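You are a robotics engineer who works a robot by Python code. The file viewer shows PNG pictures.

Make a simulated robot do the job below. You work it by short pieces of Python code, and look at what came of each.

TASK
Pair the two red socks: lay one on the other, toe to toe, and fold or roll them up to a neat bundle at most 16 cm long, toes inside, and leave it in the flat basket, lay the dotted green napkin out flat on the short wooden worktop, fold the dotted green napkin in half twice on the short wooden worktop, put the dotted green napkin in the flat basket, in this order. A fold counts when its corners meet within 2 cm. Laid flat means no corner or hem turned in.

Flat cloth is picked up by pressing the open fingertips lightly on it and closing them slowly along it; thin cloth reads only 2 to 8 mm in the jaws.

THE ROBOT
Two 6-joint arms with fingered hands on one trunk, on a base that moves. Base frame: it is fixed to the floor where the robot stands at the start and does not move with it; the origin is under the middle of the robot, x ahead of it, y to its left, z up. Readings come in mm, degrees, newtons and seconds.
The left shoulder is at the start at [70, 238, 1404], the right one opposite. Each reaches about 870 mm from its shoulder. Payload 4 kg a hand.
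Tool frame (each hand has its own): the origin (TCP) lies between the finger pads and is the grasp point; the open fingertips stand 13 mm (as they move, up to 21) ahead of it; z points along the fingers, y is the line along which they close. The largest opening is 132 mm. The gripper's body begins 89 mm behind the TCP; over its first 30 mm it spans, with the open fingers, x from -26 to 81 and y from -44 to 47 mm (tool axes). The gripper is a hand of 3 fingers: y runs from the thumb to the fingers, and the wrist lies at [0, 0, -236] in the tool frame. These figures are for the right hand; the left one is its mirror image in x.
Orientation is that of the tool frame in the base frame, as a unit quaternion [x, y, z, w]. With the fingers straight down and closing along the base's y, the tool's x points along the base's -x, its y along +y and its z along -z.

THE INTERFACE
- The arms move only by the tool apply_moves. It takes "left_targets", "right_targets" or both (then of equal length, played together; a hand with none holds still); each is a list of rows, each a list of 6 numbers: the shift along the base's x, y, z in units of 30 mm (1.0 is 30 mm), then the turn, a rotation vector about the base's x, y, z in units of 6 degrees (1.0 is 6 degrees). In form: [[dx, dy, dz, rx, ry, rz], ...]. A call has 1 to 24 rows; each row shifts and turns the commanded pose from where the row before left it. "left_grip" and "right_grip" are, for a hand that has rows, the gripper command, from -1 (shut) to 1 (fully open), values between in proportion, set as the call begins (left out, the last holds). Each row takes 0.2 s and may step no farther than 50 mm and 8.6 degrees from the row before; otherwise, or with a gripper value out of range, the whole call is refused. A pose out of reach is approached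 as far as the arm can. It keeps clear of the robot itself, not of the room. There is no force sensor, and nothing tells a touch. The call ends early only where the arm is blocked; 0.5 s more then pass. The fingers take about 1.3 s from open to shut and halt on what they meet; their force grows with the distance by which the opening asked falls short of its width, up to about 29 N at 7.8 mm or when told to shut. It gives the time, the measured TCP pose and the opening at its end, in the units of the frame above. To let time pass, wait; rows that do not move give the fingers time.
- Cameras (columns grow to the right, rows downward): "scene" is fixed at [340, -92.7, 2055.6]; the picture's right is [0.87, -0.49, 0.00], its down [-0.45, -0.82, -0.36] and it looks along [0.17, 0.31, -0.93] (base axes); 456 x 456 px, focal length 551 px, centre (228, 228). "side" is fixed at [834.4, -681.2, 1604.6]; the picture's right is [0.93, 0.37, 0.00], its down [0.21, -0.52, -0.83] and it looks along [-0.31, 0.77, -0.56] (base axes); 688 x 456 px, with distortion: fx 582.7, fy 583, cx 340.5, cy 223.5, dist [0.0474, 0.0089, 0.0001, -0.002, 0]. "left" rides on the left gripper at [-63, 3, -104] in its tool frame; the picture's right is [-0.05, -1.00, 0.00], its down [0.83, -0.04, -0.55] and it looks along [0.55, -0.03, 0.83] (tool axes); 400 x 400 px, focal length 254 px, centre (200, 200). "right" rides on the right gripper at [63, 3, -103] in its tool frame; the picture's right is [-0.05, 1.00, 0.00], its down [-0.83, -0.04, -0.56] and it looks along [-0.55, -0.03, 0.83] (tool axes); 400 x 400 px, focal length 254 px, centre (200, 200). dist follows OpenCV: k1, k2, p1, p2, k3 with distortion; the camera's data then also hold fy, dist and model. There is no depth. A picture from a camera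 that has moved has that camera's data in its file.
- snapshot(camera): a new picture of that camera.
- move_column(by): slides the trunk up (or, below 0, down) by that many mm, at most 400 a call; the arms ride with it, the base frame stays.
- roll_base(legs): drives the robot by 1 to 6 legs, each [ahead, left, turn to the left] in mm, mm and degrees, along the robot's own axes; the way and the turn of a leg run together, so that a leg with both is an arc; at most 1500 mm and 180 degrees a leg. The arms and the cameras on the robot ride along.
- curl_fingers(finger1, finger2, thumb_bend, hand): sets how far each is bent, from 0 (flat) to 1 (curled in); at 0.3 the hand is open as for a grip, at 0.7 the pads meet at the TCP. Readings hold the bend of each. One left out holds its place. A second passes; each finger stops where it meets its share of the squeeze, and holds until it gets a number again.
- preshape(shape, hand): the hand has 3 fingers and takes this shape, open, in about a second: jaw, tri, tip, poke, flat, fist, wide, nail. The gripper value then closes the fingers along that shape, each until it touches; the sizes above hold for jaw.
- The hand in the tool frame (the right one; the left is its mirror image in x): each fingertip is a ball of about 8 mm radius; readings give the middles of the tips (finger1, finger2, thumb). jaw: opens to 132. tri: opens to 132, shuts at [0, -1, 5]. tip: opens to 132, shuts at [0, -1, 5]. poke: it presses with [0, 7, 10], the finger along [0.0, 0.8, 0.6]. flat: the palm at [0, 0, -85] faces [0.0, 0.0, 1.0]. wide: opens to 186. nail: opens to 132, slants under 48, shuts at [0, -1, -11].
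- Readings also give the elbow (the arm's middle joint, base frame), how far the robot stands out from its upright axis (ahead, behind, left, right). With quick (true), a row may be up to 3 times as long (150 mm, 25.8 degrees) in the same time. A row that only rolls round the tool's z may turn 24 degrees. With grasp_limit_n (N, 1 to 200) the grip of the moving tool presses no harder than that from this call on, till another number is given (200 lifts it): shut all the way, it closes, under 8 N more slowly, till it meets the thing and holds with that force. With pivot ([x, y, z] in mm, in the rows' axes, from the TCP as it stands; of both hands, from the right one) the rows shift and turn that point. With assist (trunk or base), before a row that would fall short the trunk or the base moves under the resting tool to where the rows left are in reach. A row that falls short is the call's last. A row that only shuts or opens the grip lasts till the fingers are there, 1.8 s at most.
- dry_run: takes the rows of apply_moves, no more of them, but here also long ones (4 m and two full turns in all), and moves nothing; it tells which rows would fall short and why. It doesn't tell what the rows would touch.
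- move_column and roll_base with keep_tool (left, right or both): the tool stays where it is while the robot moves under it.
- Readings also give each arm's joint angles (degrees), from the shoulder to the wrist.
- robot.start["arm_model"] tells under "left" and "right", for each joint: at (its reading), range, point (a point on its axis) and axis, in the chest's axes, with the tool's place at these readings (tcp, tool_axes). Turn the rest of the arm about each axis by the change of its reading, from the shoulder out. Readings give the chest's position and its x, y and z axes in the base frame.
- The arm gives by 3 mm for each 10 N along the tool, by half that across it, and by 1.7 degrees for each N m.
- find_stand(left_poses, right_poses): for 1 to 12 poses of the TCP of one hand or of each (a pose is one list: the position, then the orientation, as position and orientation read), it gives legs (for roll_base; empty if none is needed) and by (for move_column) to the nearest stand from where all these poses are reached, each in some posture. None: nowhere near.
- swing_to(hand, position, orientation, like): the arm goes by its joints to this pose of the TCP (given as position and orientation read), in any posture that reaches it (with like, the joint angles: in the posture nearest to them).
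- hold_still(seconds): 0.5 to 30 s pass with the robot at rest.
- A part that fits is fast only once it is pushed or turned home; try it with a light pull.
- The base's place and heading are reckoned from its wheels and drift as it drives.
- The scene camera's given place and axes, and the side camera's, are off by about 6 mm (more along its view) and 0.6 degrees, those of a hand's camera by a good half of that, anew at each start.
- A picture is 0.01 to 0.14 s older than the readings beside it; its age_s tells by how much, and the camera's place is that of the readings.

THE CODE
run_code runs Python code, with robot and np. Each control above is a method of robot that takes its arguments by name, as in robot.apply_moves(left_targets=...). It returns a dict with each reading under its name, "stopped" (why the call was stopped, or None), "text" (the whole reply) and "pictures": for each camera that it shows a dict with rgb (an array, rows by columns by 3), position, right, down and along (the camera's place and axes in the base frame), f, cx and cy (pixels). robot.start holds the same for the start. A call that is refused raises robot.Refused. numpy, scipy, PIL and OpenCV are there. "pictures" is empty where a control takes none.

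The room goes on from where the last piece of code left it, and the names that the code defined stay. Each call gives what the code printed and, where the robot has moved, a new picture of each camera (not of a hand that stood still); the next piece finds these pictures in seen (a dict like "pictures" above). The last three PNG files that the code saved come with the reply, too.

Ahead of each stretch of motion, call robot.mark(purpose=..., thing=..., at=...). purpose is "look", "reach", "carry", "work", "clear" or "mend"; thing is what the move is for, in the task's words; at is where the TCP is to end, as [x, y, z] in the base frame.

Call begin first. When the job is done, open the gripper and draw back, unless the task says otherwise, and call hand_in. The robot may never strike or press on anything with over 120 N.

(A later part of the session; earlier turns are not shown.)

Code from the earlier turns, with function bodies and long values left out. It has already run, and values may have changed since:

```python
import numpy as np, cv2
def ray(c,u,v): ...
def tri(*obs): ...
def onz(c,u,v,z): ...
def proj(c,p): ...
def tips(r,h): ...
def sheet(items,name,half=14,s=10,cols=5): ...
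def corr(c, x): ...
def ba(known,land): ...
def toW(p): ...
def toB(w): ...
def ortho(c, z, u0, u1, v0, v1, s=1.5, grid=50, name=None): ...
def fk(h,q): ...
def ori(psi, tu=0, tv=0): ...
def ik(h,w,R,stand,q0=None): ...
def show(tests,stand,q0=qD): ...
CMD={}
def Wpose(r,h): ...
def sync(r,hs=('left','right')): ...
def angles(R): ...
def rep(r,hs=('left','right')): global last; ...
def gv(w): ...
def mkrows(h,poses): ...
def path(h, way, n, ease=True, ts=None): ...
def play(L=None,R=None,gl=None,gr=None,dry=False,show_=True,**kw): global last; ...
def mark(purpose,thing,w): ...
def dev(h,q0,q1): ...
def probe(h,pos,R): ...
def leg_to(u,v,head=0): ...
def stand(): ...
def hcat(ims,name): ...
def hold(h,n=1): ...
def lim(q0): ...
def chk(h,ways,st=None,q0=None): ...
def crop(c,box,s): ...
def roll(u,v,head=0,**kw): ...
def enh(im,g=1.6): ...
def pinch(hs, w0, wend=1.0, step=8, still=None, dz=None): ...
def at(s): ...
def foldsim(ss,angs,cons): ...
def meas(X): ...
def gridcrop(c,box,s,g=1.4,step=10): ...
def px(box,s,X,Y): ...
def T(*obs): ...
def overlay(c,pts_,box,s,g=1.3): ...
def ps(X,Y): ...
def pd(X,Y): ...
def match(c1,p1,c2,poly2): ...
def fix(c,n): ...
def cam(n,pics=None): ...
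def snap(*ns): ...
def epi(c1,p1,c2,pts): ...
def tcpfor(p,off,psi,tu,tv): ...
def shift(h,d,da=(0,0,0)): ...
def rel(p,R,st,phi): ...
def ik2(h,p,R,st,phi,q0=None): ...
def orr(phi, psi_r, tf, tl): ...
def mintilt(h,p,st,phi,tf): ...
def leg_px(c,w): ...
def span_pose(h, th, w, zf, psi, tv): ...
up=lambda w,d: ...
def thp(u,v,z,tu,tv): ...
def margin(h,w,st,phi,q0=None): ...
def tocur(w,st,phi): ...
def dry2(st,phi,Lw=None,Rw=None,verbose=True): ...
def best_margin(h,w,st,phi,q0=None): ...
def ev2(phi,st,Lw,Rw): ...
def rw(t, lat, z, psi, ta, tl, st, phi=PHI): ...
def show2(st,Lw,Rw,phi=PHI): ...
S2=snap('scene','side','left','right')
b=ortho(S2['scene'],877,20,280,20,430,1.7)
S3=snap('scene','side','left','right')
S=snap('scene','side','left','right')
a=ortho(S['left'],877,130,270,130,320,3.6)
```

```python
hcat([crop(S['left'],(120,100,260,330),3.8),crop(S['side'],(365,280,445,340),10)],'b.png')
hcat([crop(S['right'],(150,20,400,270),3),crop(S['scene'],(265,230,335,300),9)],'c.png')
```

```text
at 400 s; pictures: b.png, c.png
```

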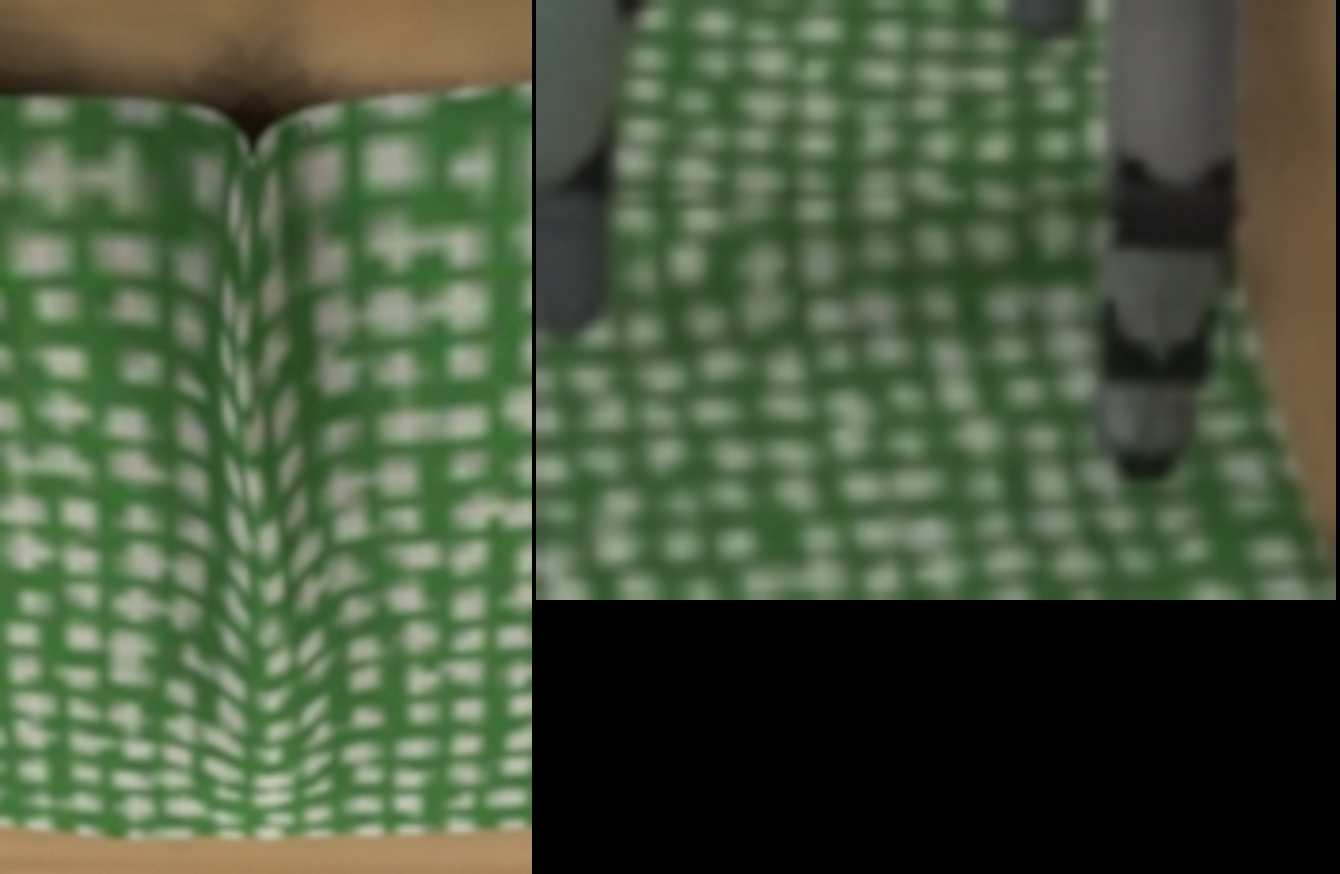

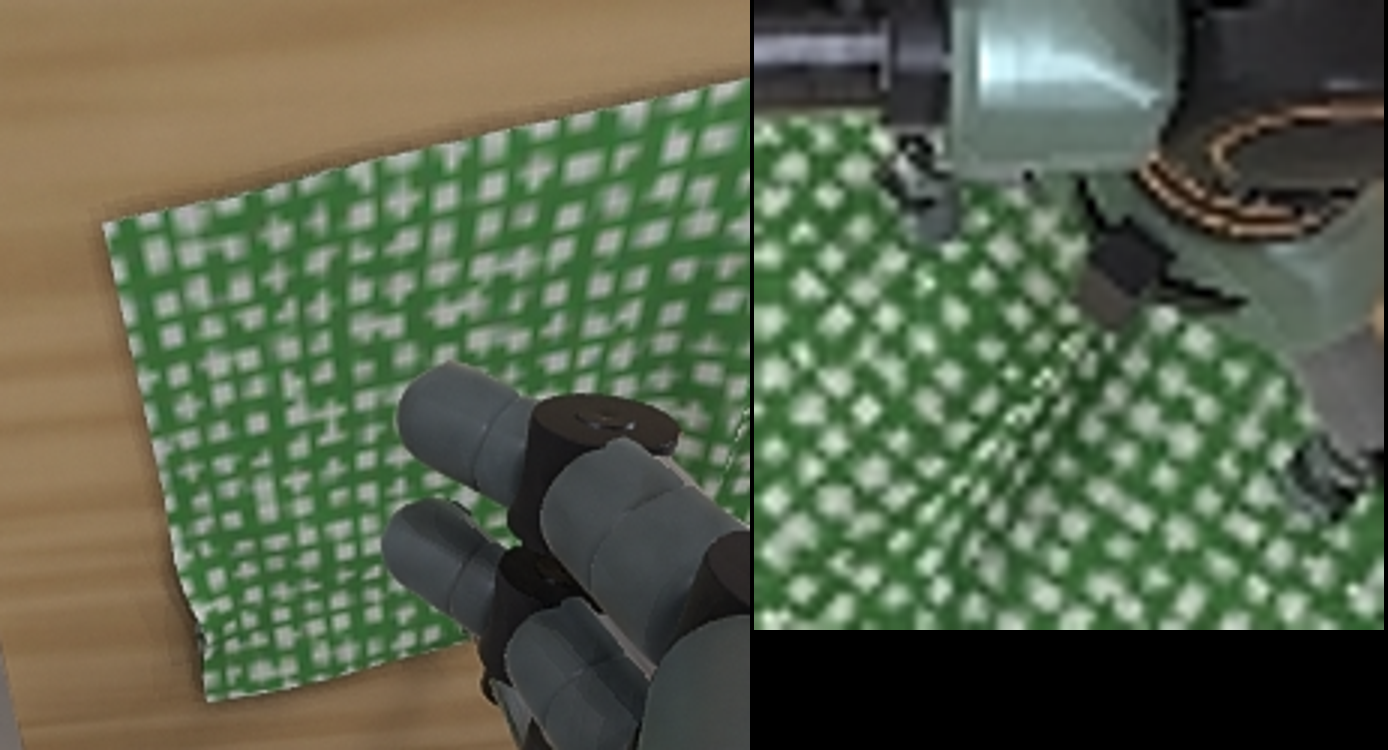

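```python
mark('reach','dotted green napkin',(212,232.5,886))
r=play(path('left',[(212,232.5,902,0,0,0)],3),gl=45,show_=False)
r=play(path('left',[(212,232.8,886.2,0,0,0)],3))
REF1=snap('scene','side','left','right')
mark('work','dotted green napkin',(212,232.5,886))
r=pinch(['left'],45,31,step=7,dz={'left':-0.3})
S=snap('scene','side','left','right')
hcat([crop(REF1['left'],(100,100,320,350),3),crop(S['left'],(100,100,320,350),3)],'b.png')
ortho(S['scene'],877,20,280,20,430,2.5,name='a.png')
```

```text
t 401.7 stopped None chest [-337.2  511.6 1364.8]
  left [212.7 232.7 886.5] [0.1 0.1 0.1] err [ 0.7 -0.1  0.3] w 44.4 q [41, -14, 0, 49, -11, -91, 136] bend [0.57, 0.57, 0.56]
     tips [[224.2, 262.4, 881.5], [200.7, 262.4, 881.6], [212.0, 201.3, 883.0]]
38.0 [(35.8, 886.0)]
31.0 [(29.1, 885.6)]
t 403.6 stopped None chest [-337.1  511.5 1364.8]
  left [213.2 233.3 885.6] [0.1 0.2 0.1] err [ 1.2  0.5 -0.3] w 29.1 q [41, -14, 0, 50, -11, -91, 136] bend [0.62, 0.63, 0.61]
     tips [[225.7, 254.1, 881.1], [201.2, 254.2, 880.6], [213.3, 211.4, 883.3]]
at 404 s; pictures: scene, left, side, b.png, a.png
```

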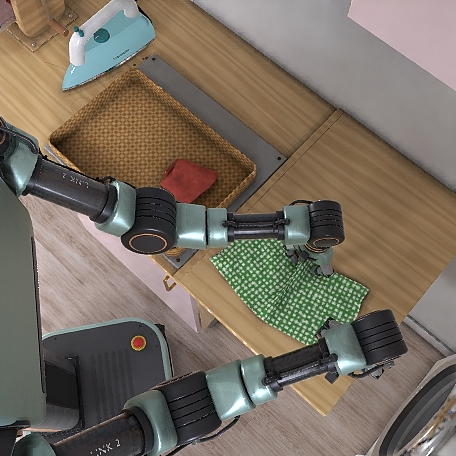

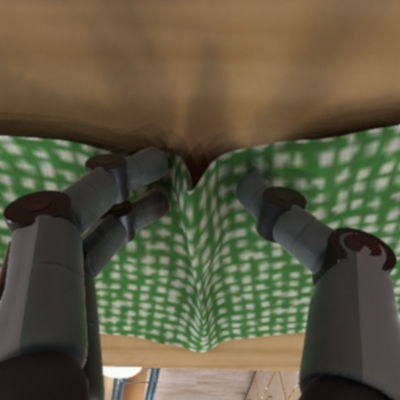

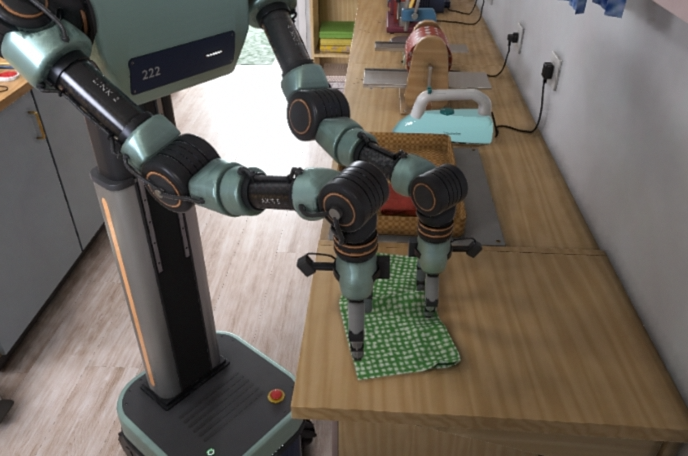

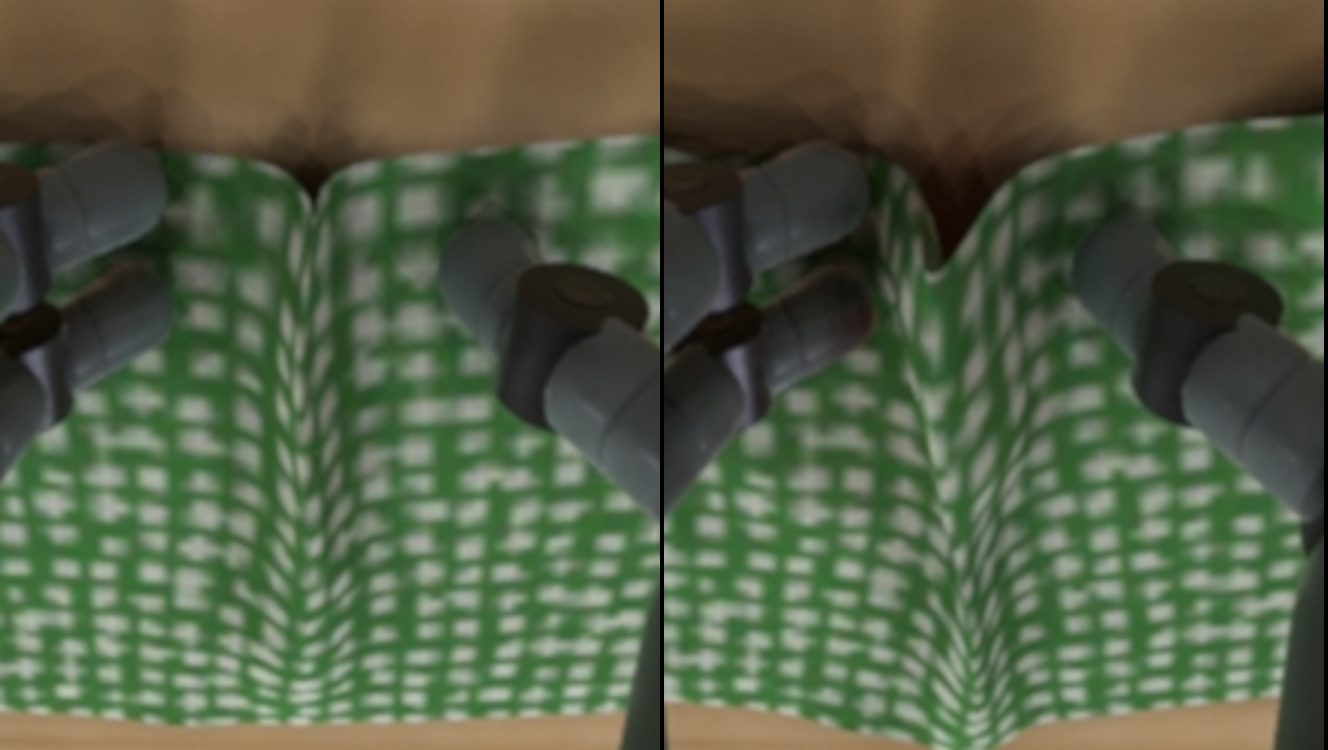

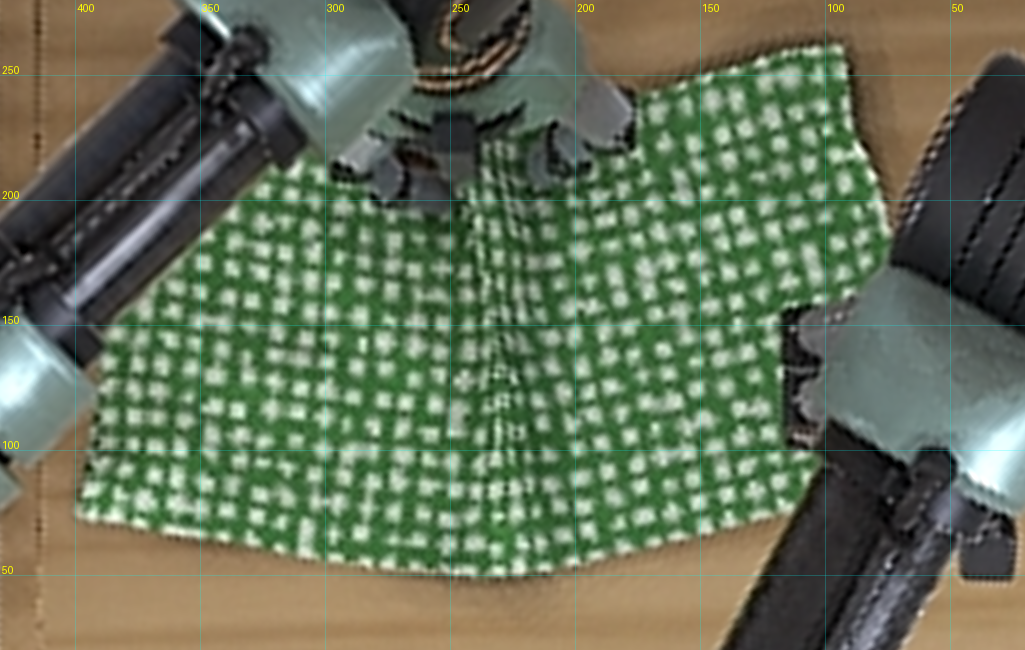

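```python
a=ortho(REF1['side'],879,20,300,20,430,1.65);b=ortho(S['side'],879,20,300,20,430,1.65);hcat([a,b],'a.png')
a=ortho(REF1['left'],877,100,270,130,330,3.4);b=ortho(S['left'],877,100,270,130,330,3.4);hcat([a,b],'b.png')
hcat([crop(S['right'],(150,20,400,270),3)],'c.png')
```

```text
at 404 s; pictures: a.png, b.png, c.png
```

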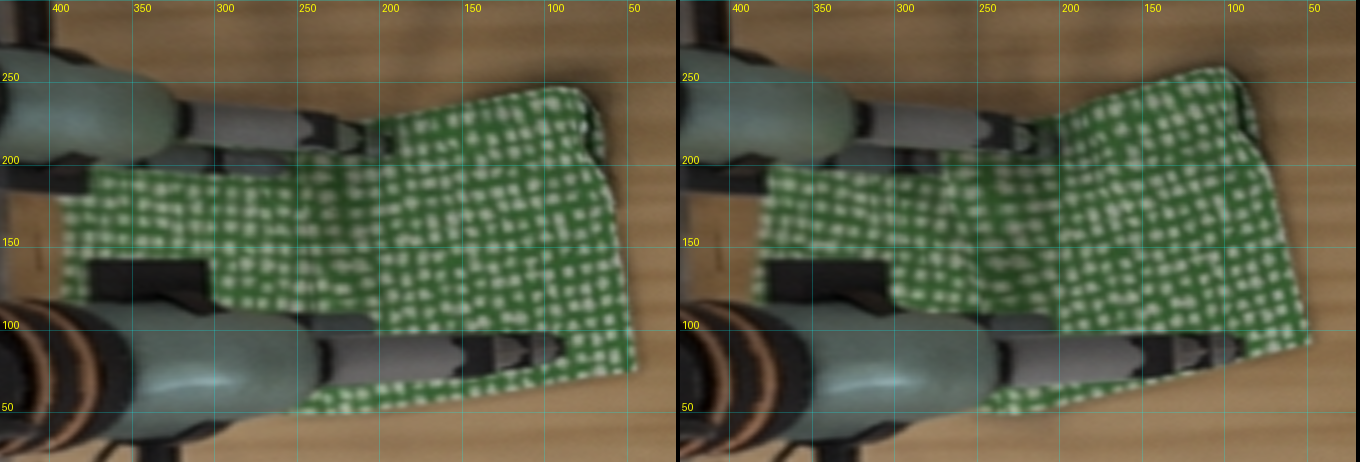

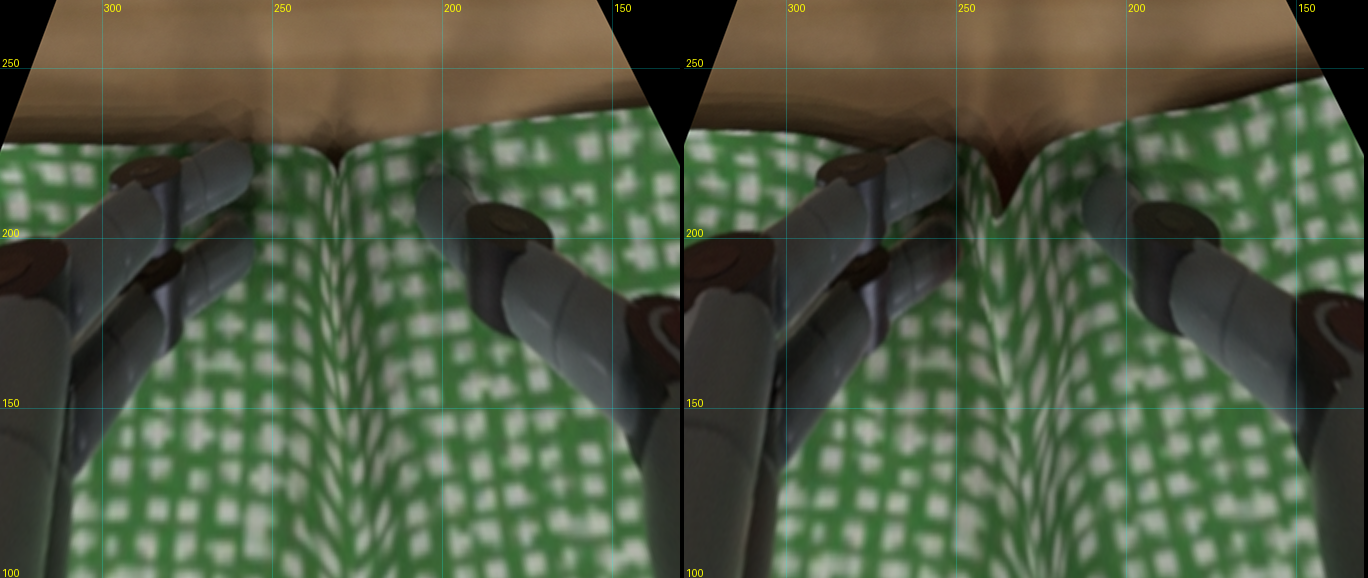

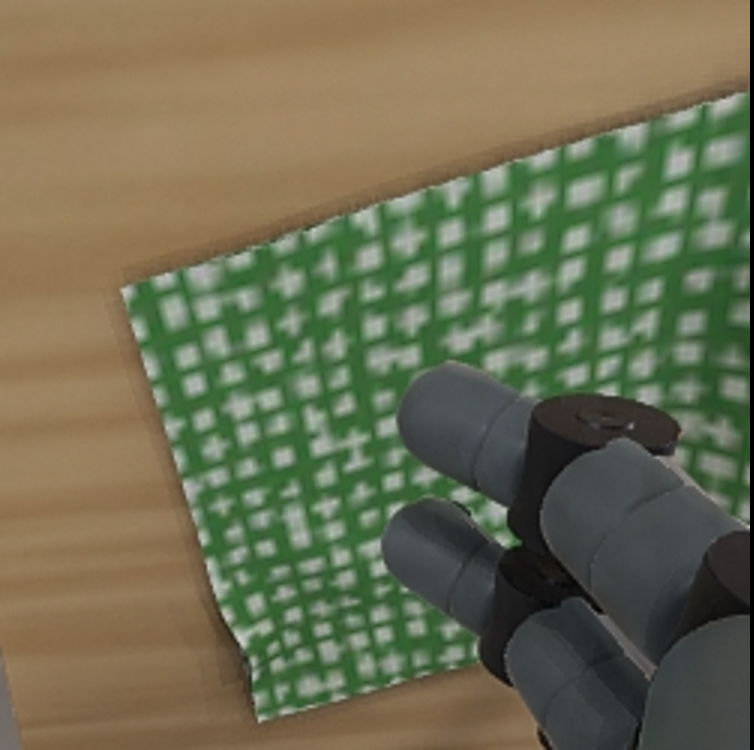

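```python
r=pinch(['left'],31,1,step=7.6,dz={'left':0.6})
r=play(hold('left',1),gl=0,grasp_limit_n=14)
S=snap('scene','side','left','right')
hcat([crop(S['left'],(100,100,320,370),3),crop(S['side'],(330,240,470,400),4.8)],'b.png')
ortho(S['scene'],877,20,300,20,430,2.5,name='a.png')
```

```text
23.5 [(32.1, 888.2)]
16.0 [(30.6, 888.4)]
8.5 [(32.0, 886.5)]
1.0 [(32.1, 886.7)]
t 424.7 stopped None chest [-337.9  510.7 1363.8]
  left [214.8 232.1 886.7] [0.1 0.  0.2] err [ 2.8 -0.7  0.2] w 32.1 q [41, -14, 0, 49, -10, -91, 136] bend [0.61, 0.61, 0.6]
     tips [[226.0, 254.8, 881.7], [202.9, 255.9, 882.0], [214.5, 208.5, 883.0]]
t 430.2 stopped None chest [-337.9  510.7 1363.9]
  left [214.9 232.  886.4] [0.1 0.2 0.1] err [ 2.9 -0.8 -0.1] w 31.8 q [41, -14, 0, 49, -10, -91, 136] bend [0.61, 0.61, 0.6]
     tips [[226.1, 254.7, 881.4], [203.0, 255.8, 881.6], [214.6, 208.4, 882.8]]
at 430 s; pictures: scene, side, b.png, a.png
```

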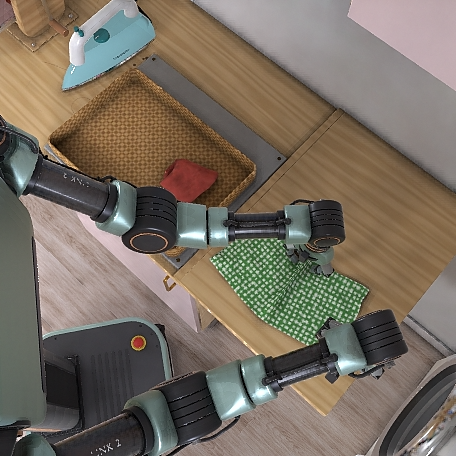

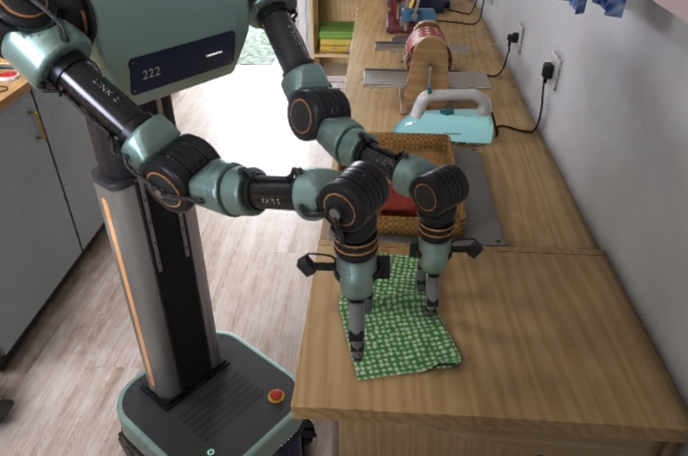

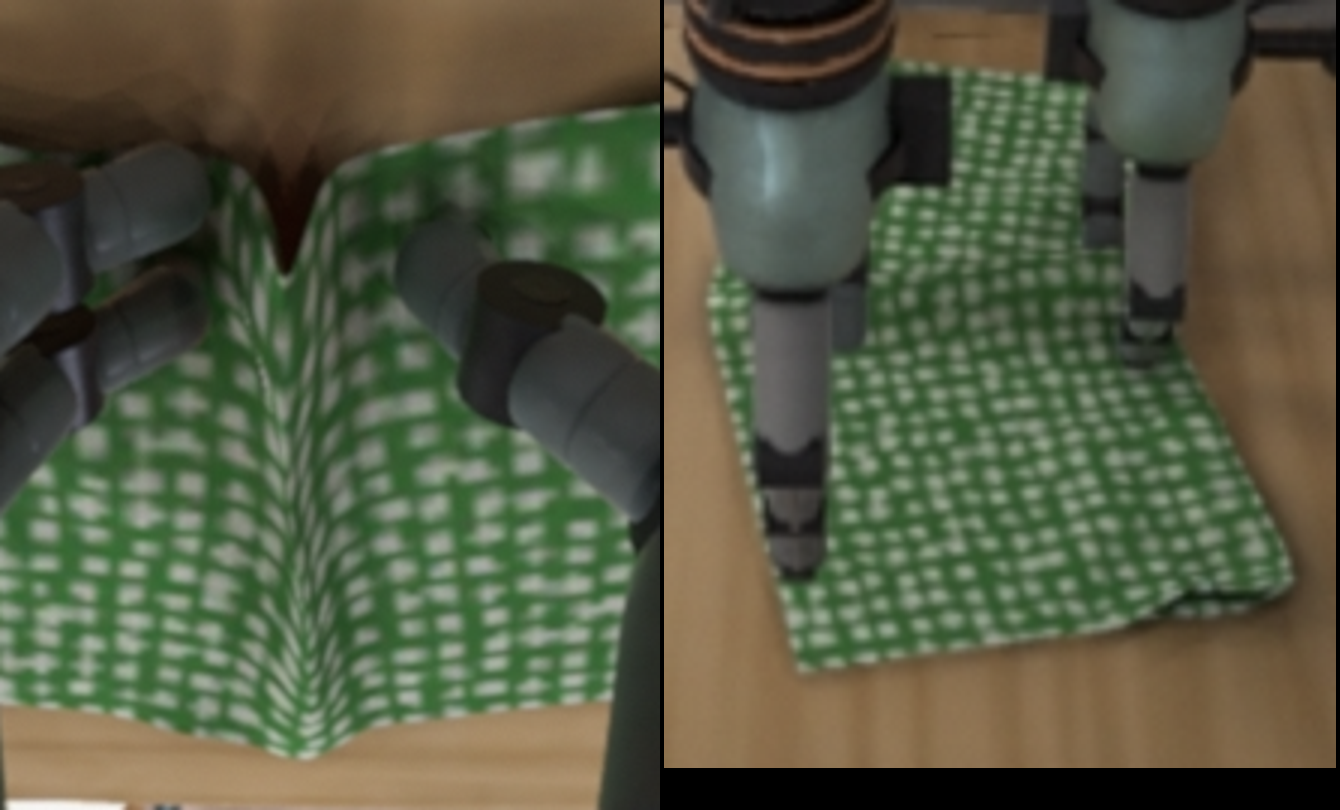

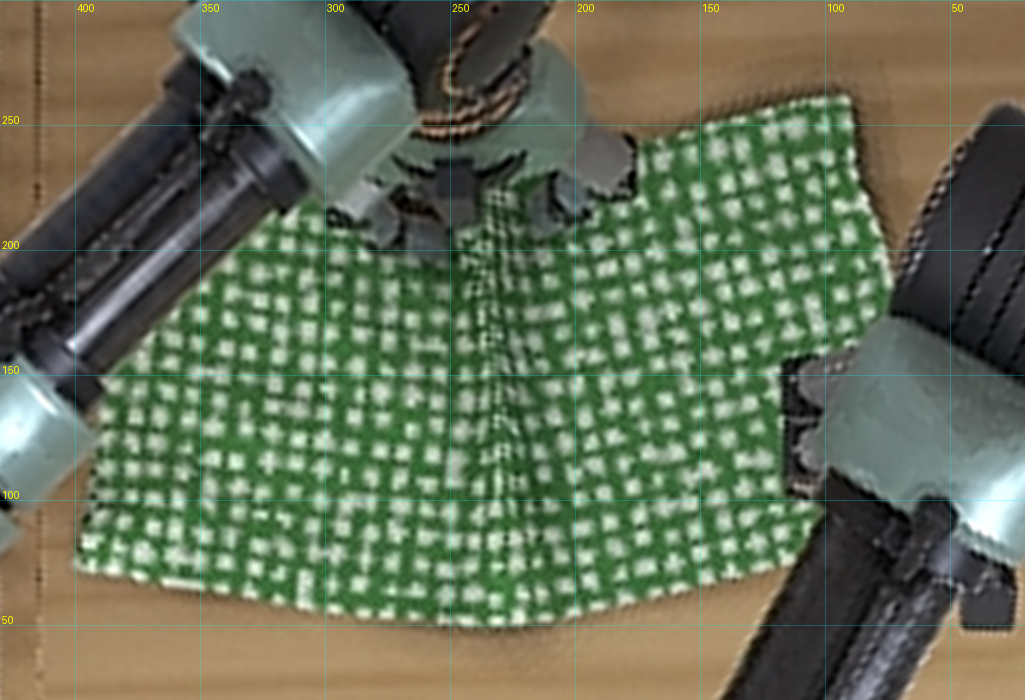

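```python
for i in range(3):
    r=play([(CMD['left'][0]+np.array([0,0,1.3]),CMD['left'][1])]*2)
    if r['left_grip_width']<26: break
S=snap('scene','side','left','right')
hcat([crop(S['left'],(100,100,320,370),3),crop(S['side'],(330,240,470,400),4.8)],'b.png')
```

```text
t 431.0 stopped None chest [-336.5  510.4 1364.8]
  left [213.6 232.2 887.7] [0.1 0.1 0.2] err [ 1.6 -0.6 -0.1] w 30.0 q [41, -14, 0, 49, -10, -91, 136] bend [0.61, 0.61, 0.61]
     tips [[224.8, 254.9, 882.7], [201.8, 255.0, 882.3], [214.0, 206.7, 884.2]]
t 431.5 stopped None chest [-336.2  510.4 1364.8]
  left [213.9 232.1 888.1] [0.1 0.1 0.2] err [ 1.9 -0.7 -1. ] w 31.3 q [41, -14, 0, 49, -10, -91, 136] bend [0.61, 0.6, 0.61]
     tips [[225.1, 254.8, 883.1], [201.6, 256.4, 882.6], [214.3, 206.6, 884.6]]
t 432.2 stopped None chest [-336.1  510.3 1364.8]
  left [213.1 231.9 889.7] [0.1 0.3 0.2] err [ 1.1 -0.9 -0.7] w 30.4 q [41, -14, 0, 50, -11, -91, 136] bend [0.61, 0.6, 0.61]
     tips [[224.3, 254.7, 884.7], [200.8, 256.2, 884.1], [213.0, 208.0, 885.5]]
at 433 s; pictures: scene, side, b.png
```

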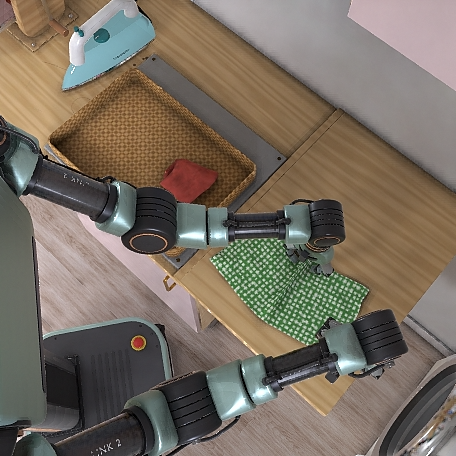

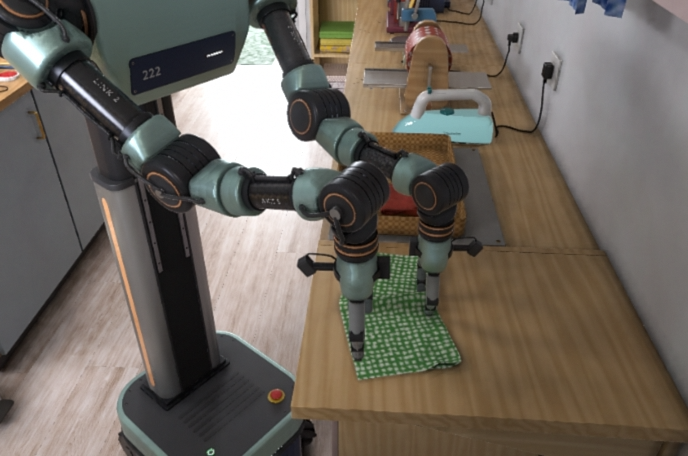

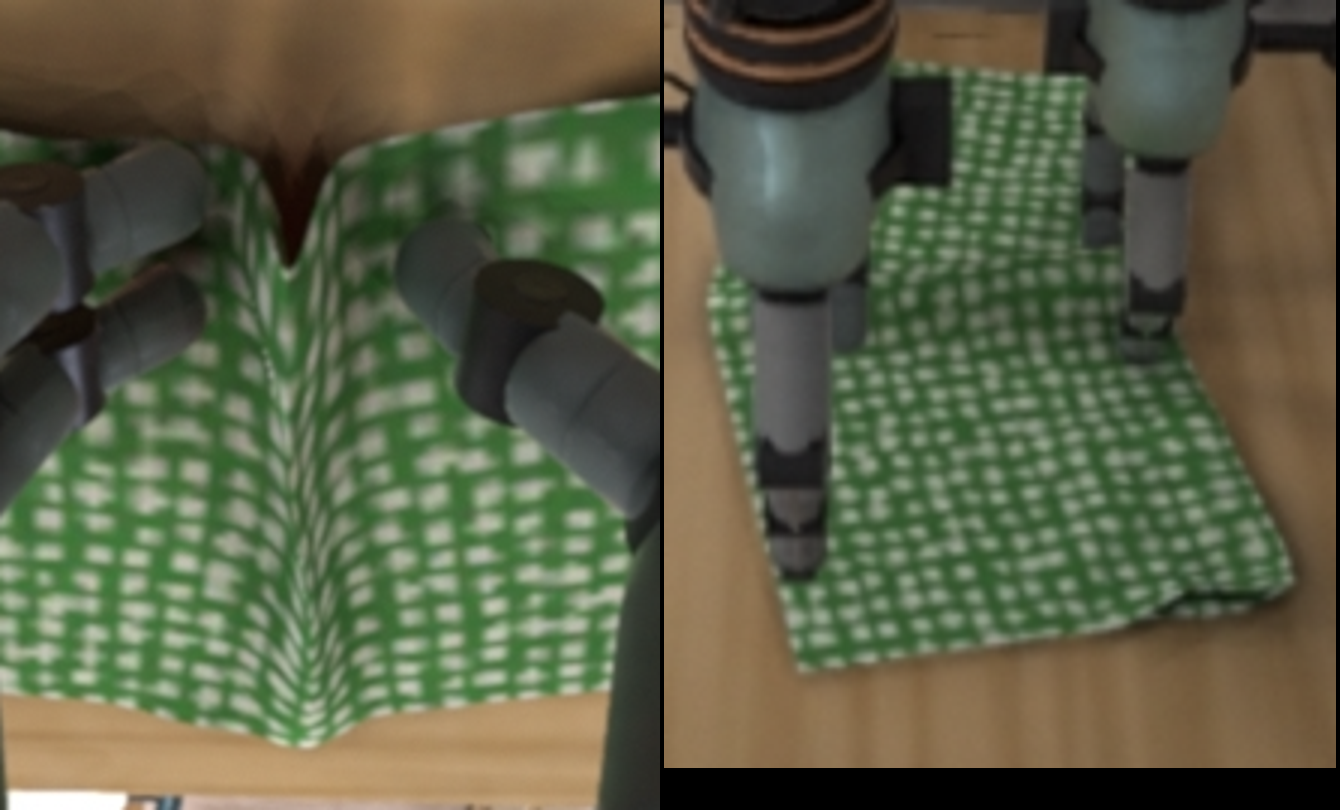

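```python
r=play([(CMD['left'][0]+np.array([0,0,0.8]),CMD['left'][1])],gl=38,grasp_limit_n=200)
r=pinch(['left'],38,18,step=10)
S=snap('scene','side','left','right')
hcat([crop(S['left'],(100,100,320,370),3),crop(S['side'],(330,240,470,400),4.8)],'b.png')
```

```text
t 435.1 stopped None chest [-336.1  510.3 1364.8]
  left [213.4 233.7 889.7] [0.1 0.1 0.2] err [ 1.4  0.9 -1.5] w 37.4 q [41, -14, 0, 50, -11, -92, 136] bend [0.59, 0.59, 0.59]
     tips [[225.7, 260.8, 885.0], [201.1, 260.9, 885.5], [213.0, 205.3, 886.0]]
28.0 [(28.5, 889.6)]
18.0 [(18.2, 889.6)]
t 436.8 stopped None chest [-336.1  510.3 1364.8]
  left [213.2 233.6 889.6] [0.1 0.1 0.2] err [ 1.2  0.8 -1.6] w 18.2 q [41, -14, 0, 50, -11, -92, 136] bend [0.65, 0.65, 0.65]
     tips [[224.9, 250.4, 885.2], [201.3, 250.2, 885.4], [213.0, 215.0, 885.4]]
at 437 s; pictures: scene, left, side, b.png
```

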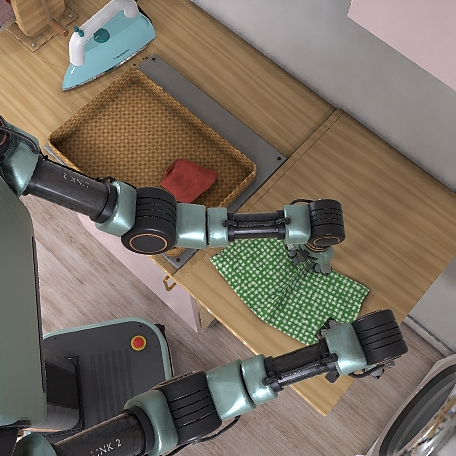

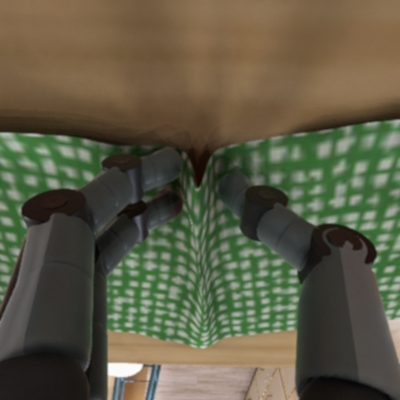

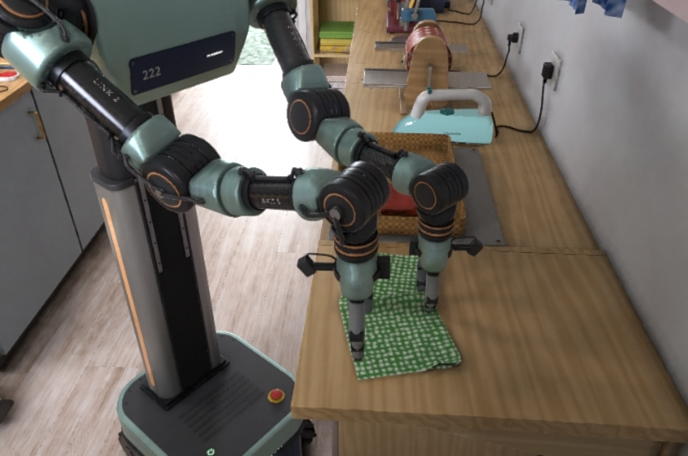

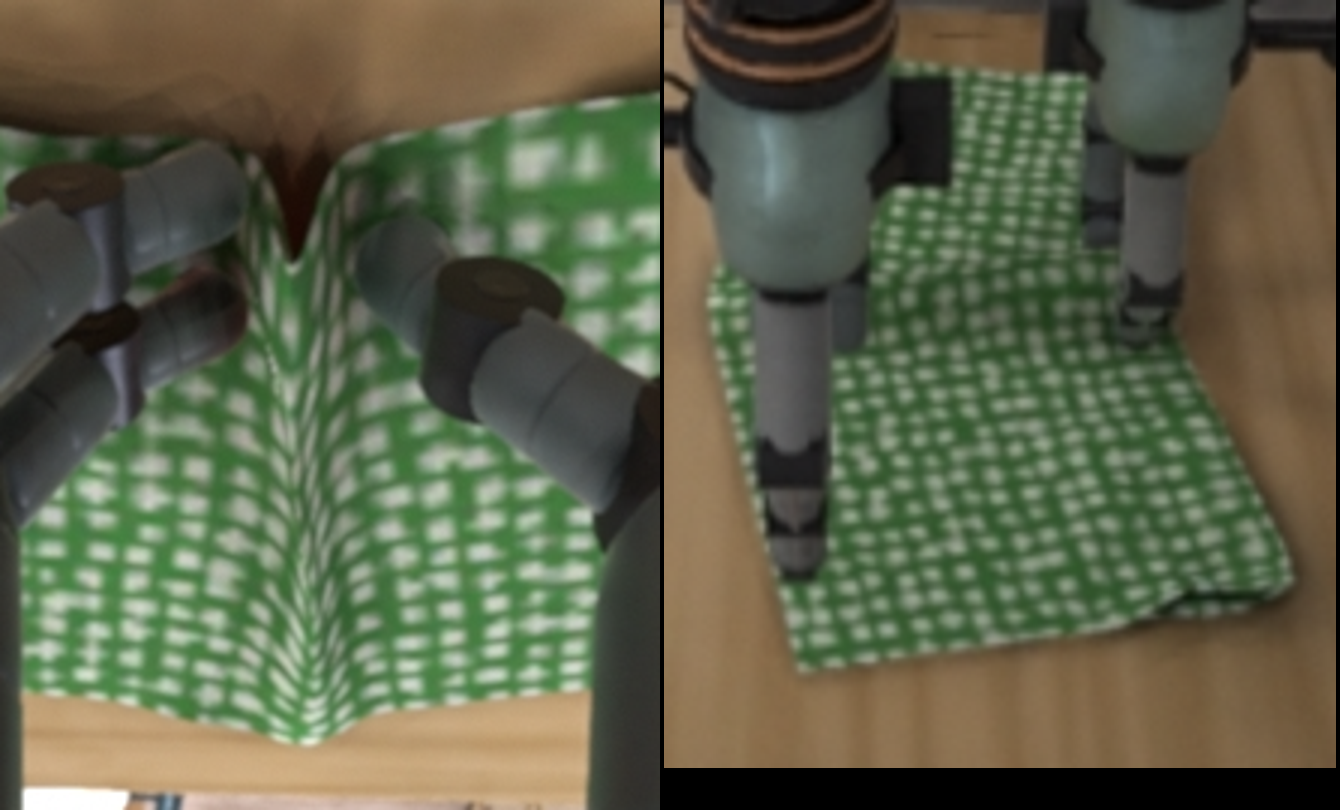

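```python
r=pinch(['left'],18,9,step=10,dz={'left':-1.0})
r=play(hold('left',1),gl=0,grasp_limit_n=14)
S=snap('scene','side','left','right')
hcat([crop(S['left'],(100,100,320,370),3),crop(S['side'],(330,240,470,400),4.8)],'b.png')
ortho(S['scene'],877,20,300,20,430,2.5,name='a.png')
```

```text
9.0 [(12.5, 889.5)]
t 437.5 stopped None chest [-336.2  510.4 1364.8]
  left [214.1 232.1 889.5] [0.1 0.1 0.2] err [ 2.1 -0.7 -0.7] w 12.5 q [41, -14, 0, 50, -10, -91, 136] bend [0.68, 0.68, 0.67]
     tips [[226.5, 245.6, 885.5], [202.2, 244.2, 886.0], [213.2, 220.2, 886.5]]
t 438.2 stopped None chest [-336.1  510.3 1364.8]
  left [214.2 232.1 889.6] [0.1 0.1 0.2] err [ 2.2 -0.7 -0.6] w 7.1 q [41, -14, 0, 50, -10, -91, 136] bend [0.7, 0.7, 0.69]
     tips [[226.4, 240.1, 885.8], [202.2, 240.5, 885.7], [214.2, 226.6, 889.5]]
at 438 s; pictures: scene, left, side, b.png, a.png
```

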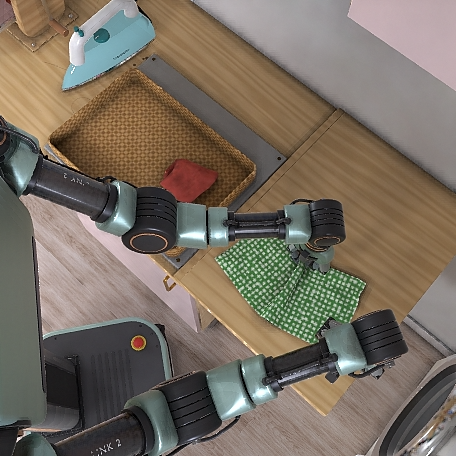

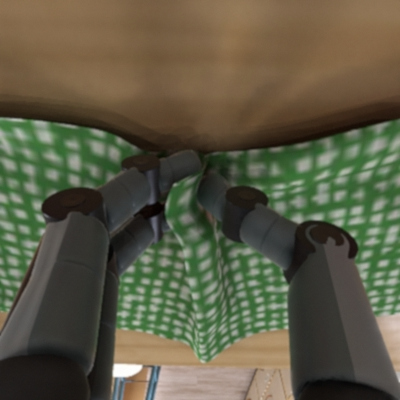

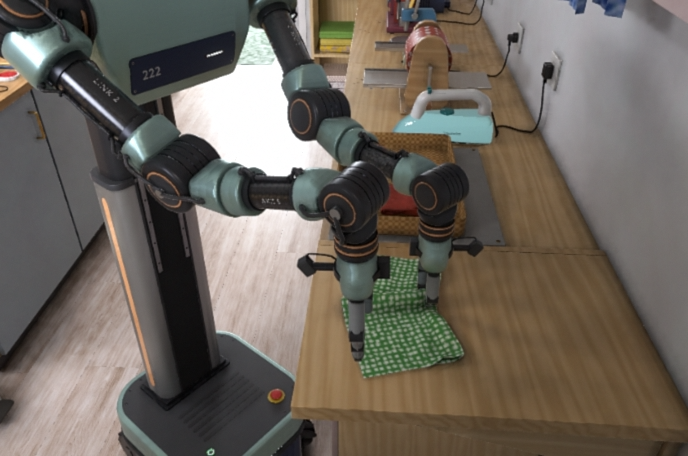

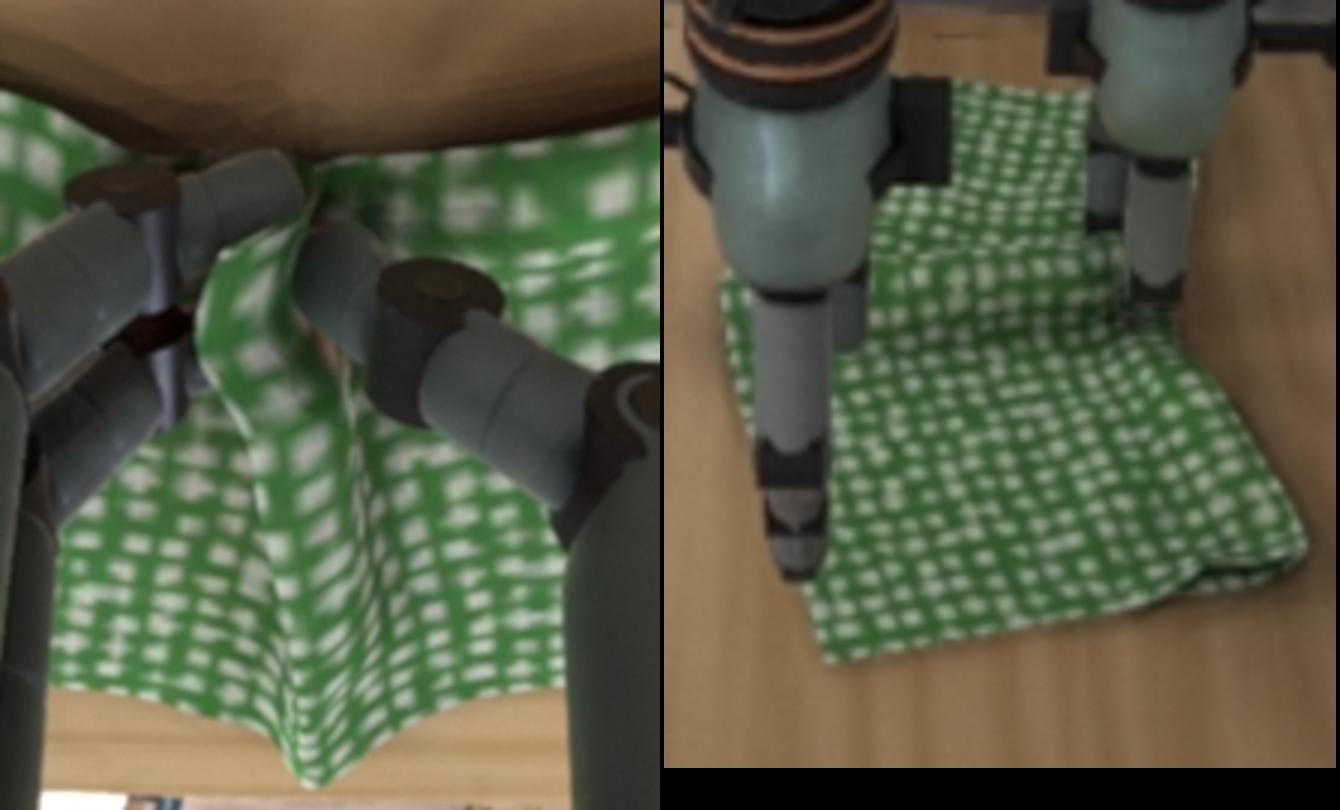

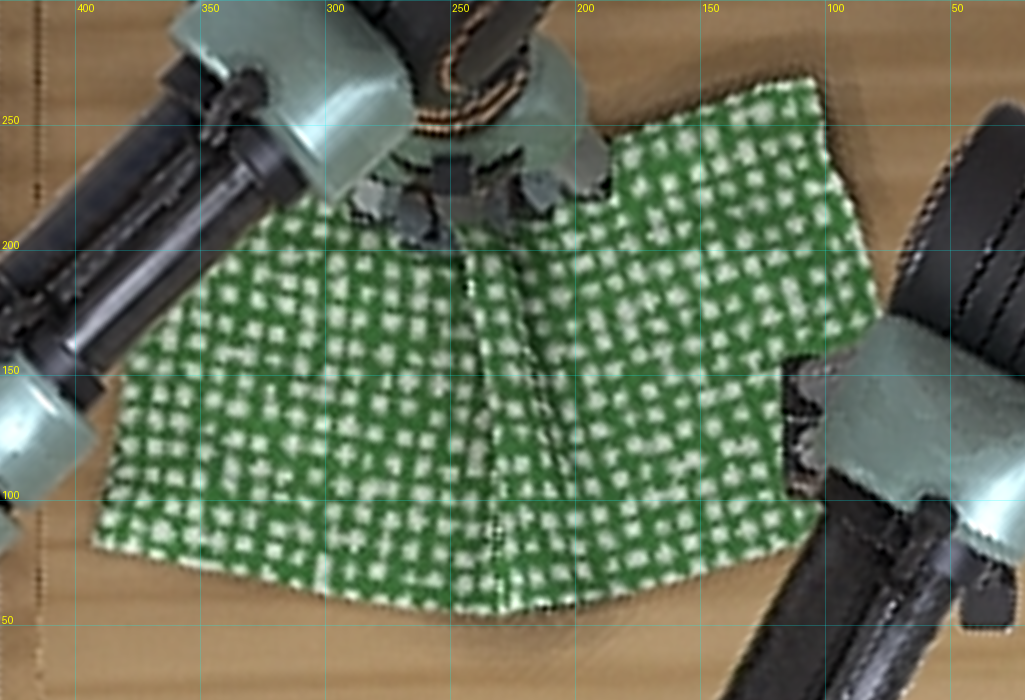

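```python
for ST2,ph in(((-355,685,1365),-38),((-345,680,1365),-38),((-350,672,1365),-36.6)):
    print(ST2,ph)
    L2=[(212,232,915,0,4,-30),(212,232,1000,0,8,-32)]
    R2=[(85,226,960,0,0,0),(85,226,889,0,0,0),(85,226,915,0,0,2)]
    show2(ST2,L2,R2,ph)
print(stand())
show2(stand()[0],[(212,232,915,0,4,-30)],[],stand()[1])
```

```text
(-355, 685, 1365) -38
  left (212, 232, 915, 0, 4, -30) [61, -15, 0, 11, 12, -47, 133] 4.6 3.3
  left (212, 232, 1000, 0, 8, -32) [48, -17, 0, 48, 3, -68, 138] 0.0 -0.2
  right (85, 226, 960, 0, 0, 0) [49, -15, 0, 48, -10, -98, -118] 0.0 1.9
  right (85, 226, 889, 0, 0, 0) [51, -14, 0, 31, -9, -83, -116] 0.0 3.5
  right (85, 226, 915, 0, 0, 2) [51, -14, 0, 37, -7, -89, -117] 0.0 3.8
(-345, 680, 1365) -38
  left (212, 232, 915, 0, 4, -30) [55, -15, 0, 22, 10, -53, 135] 0.0 2.7
  left (212, 232, 1000, 0, 8, -32) [45, -18, 0, 53, 2, -70, 138] 0.0 -1.4
  right (85, 226, 960, 0, 0, 0) [45, -16, 0, 54, -11, -100, -119] 0.0 1.2
  right (85, 226, 889, 0, 0, 0) [46, -14, 0, 40, -10, -87, -117] 0.0 2.7
  right (85, 226, 915, 0, 0, 2) [46, -14, 0, 44, -8, -92, -118] 0.0 3.0
(-350, 672, 1365) -36.6
  left (212, 232, 915, 0, 4, -30) [58, -16, 0, 17, 11, -51, 133] 0.0 2.4
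  left (212, 232, 1000, 0, 8, -32) [46, -19, 0, 52, 2, -70, 137] 0.0 -1.8
  right (85, 226, 960, 0, 0, 0) [44, -15, 0, 56, -11, -101, -118] 0.0 1.3
  right (85, 226, 889, 0, 0, 0) [45, -14, 0, 43, -10, -88, -116] 0.0 2.8
  right (85, 226, 915, 0, 0, 2) [45, -14, 0, 47, -8, -93, -117] 0.0 3.3
(array([-342. ,  514.7, 1364.8]), np.float64(-36.6))
  left (212, 232, 915, 0, 4, -30) [22, -7, 0, 80, 15, -80, 128] 0.0 3.0
at 438 s; pictures: none, as the robot has not moved
```

```python
L=path('left',[(212,232.5,903,0,2,-8),(212,232.5,918,0,6,-30)],7)
t=play(L,None,dry=True);assert 'every row' in t['text']
mark('work','dotted green napkin',(212,232,918))
r=play(L)
print(r['left_grip_width'])
if not r['stopped']:
    mark('reach','dotted green napkin',(85,226,890))
    r=roll(-345,680,-38,keep_tool='left')
S=snap('scene','side','left','right')
hcat([crop(S['right'],(0,0,400,400),1.8),crop(S['left'],(0,0,400,400),1.6)],'b.png')
ortho(S['scene'],877,20,300,20,430,2.5,name='a.png')
```

```text
every row is in reach
left fingertips at the last pose, as now bent (base frame): [[690.0, 140.0, 911.0], [668.0, 133.0, 908.0], [682.0, 126.0, 919.0]]
t 440.2 stopped None chest [-336.4  510.7 1364.8]
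  left [213.8 233.8 916.6] [  0.4   6.3 -29.6] err [ 1.8  1.3 -1.4] w 4.8 q [20, -7, 0, 84, 12, -80, 129] bend [0.71, 0.71, 0.71]
     tips [[226.0, 237.7, 910.8], [203.3, 237.6, 908.5], [213.7, 229.0, 919.2]]
4.8
t 444.2 stopped None chest [-337.   667.4 1364.7]
  left [218.2 227.2 915.2] [ -0.1   6.1 -29.7] err [0. 0. 0.] w 4.8 q [47, -16, 0, 37, 5, -58, 136] bend [0.71, 0.71, 0.71]
     tips [[230.5, 230.9, 909.4], [207.8, 231.1, 907.1], [218.1, 222.3, 917.8]]
  right [ 79.7 200.5 985.6] [-1.5  2.5  2.1] err [0. 0. 0.] w 74.7 q [44, -14, 0, 62, -7, -106, -119] bend [0.47, 0.47, 0.48]
     tips [[69.7, 247.5, 981.5], [93.1, 245.9, 982.8], [78.9, 153.5, 980.8]]
stand (array([-343.8,  670.6, 1364.7]), np.float64(-38.2))
at 444 s; pictures: scene, right, left, side, b.png, a.png
```

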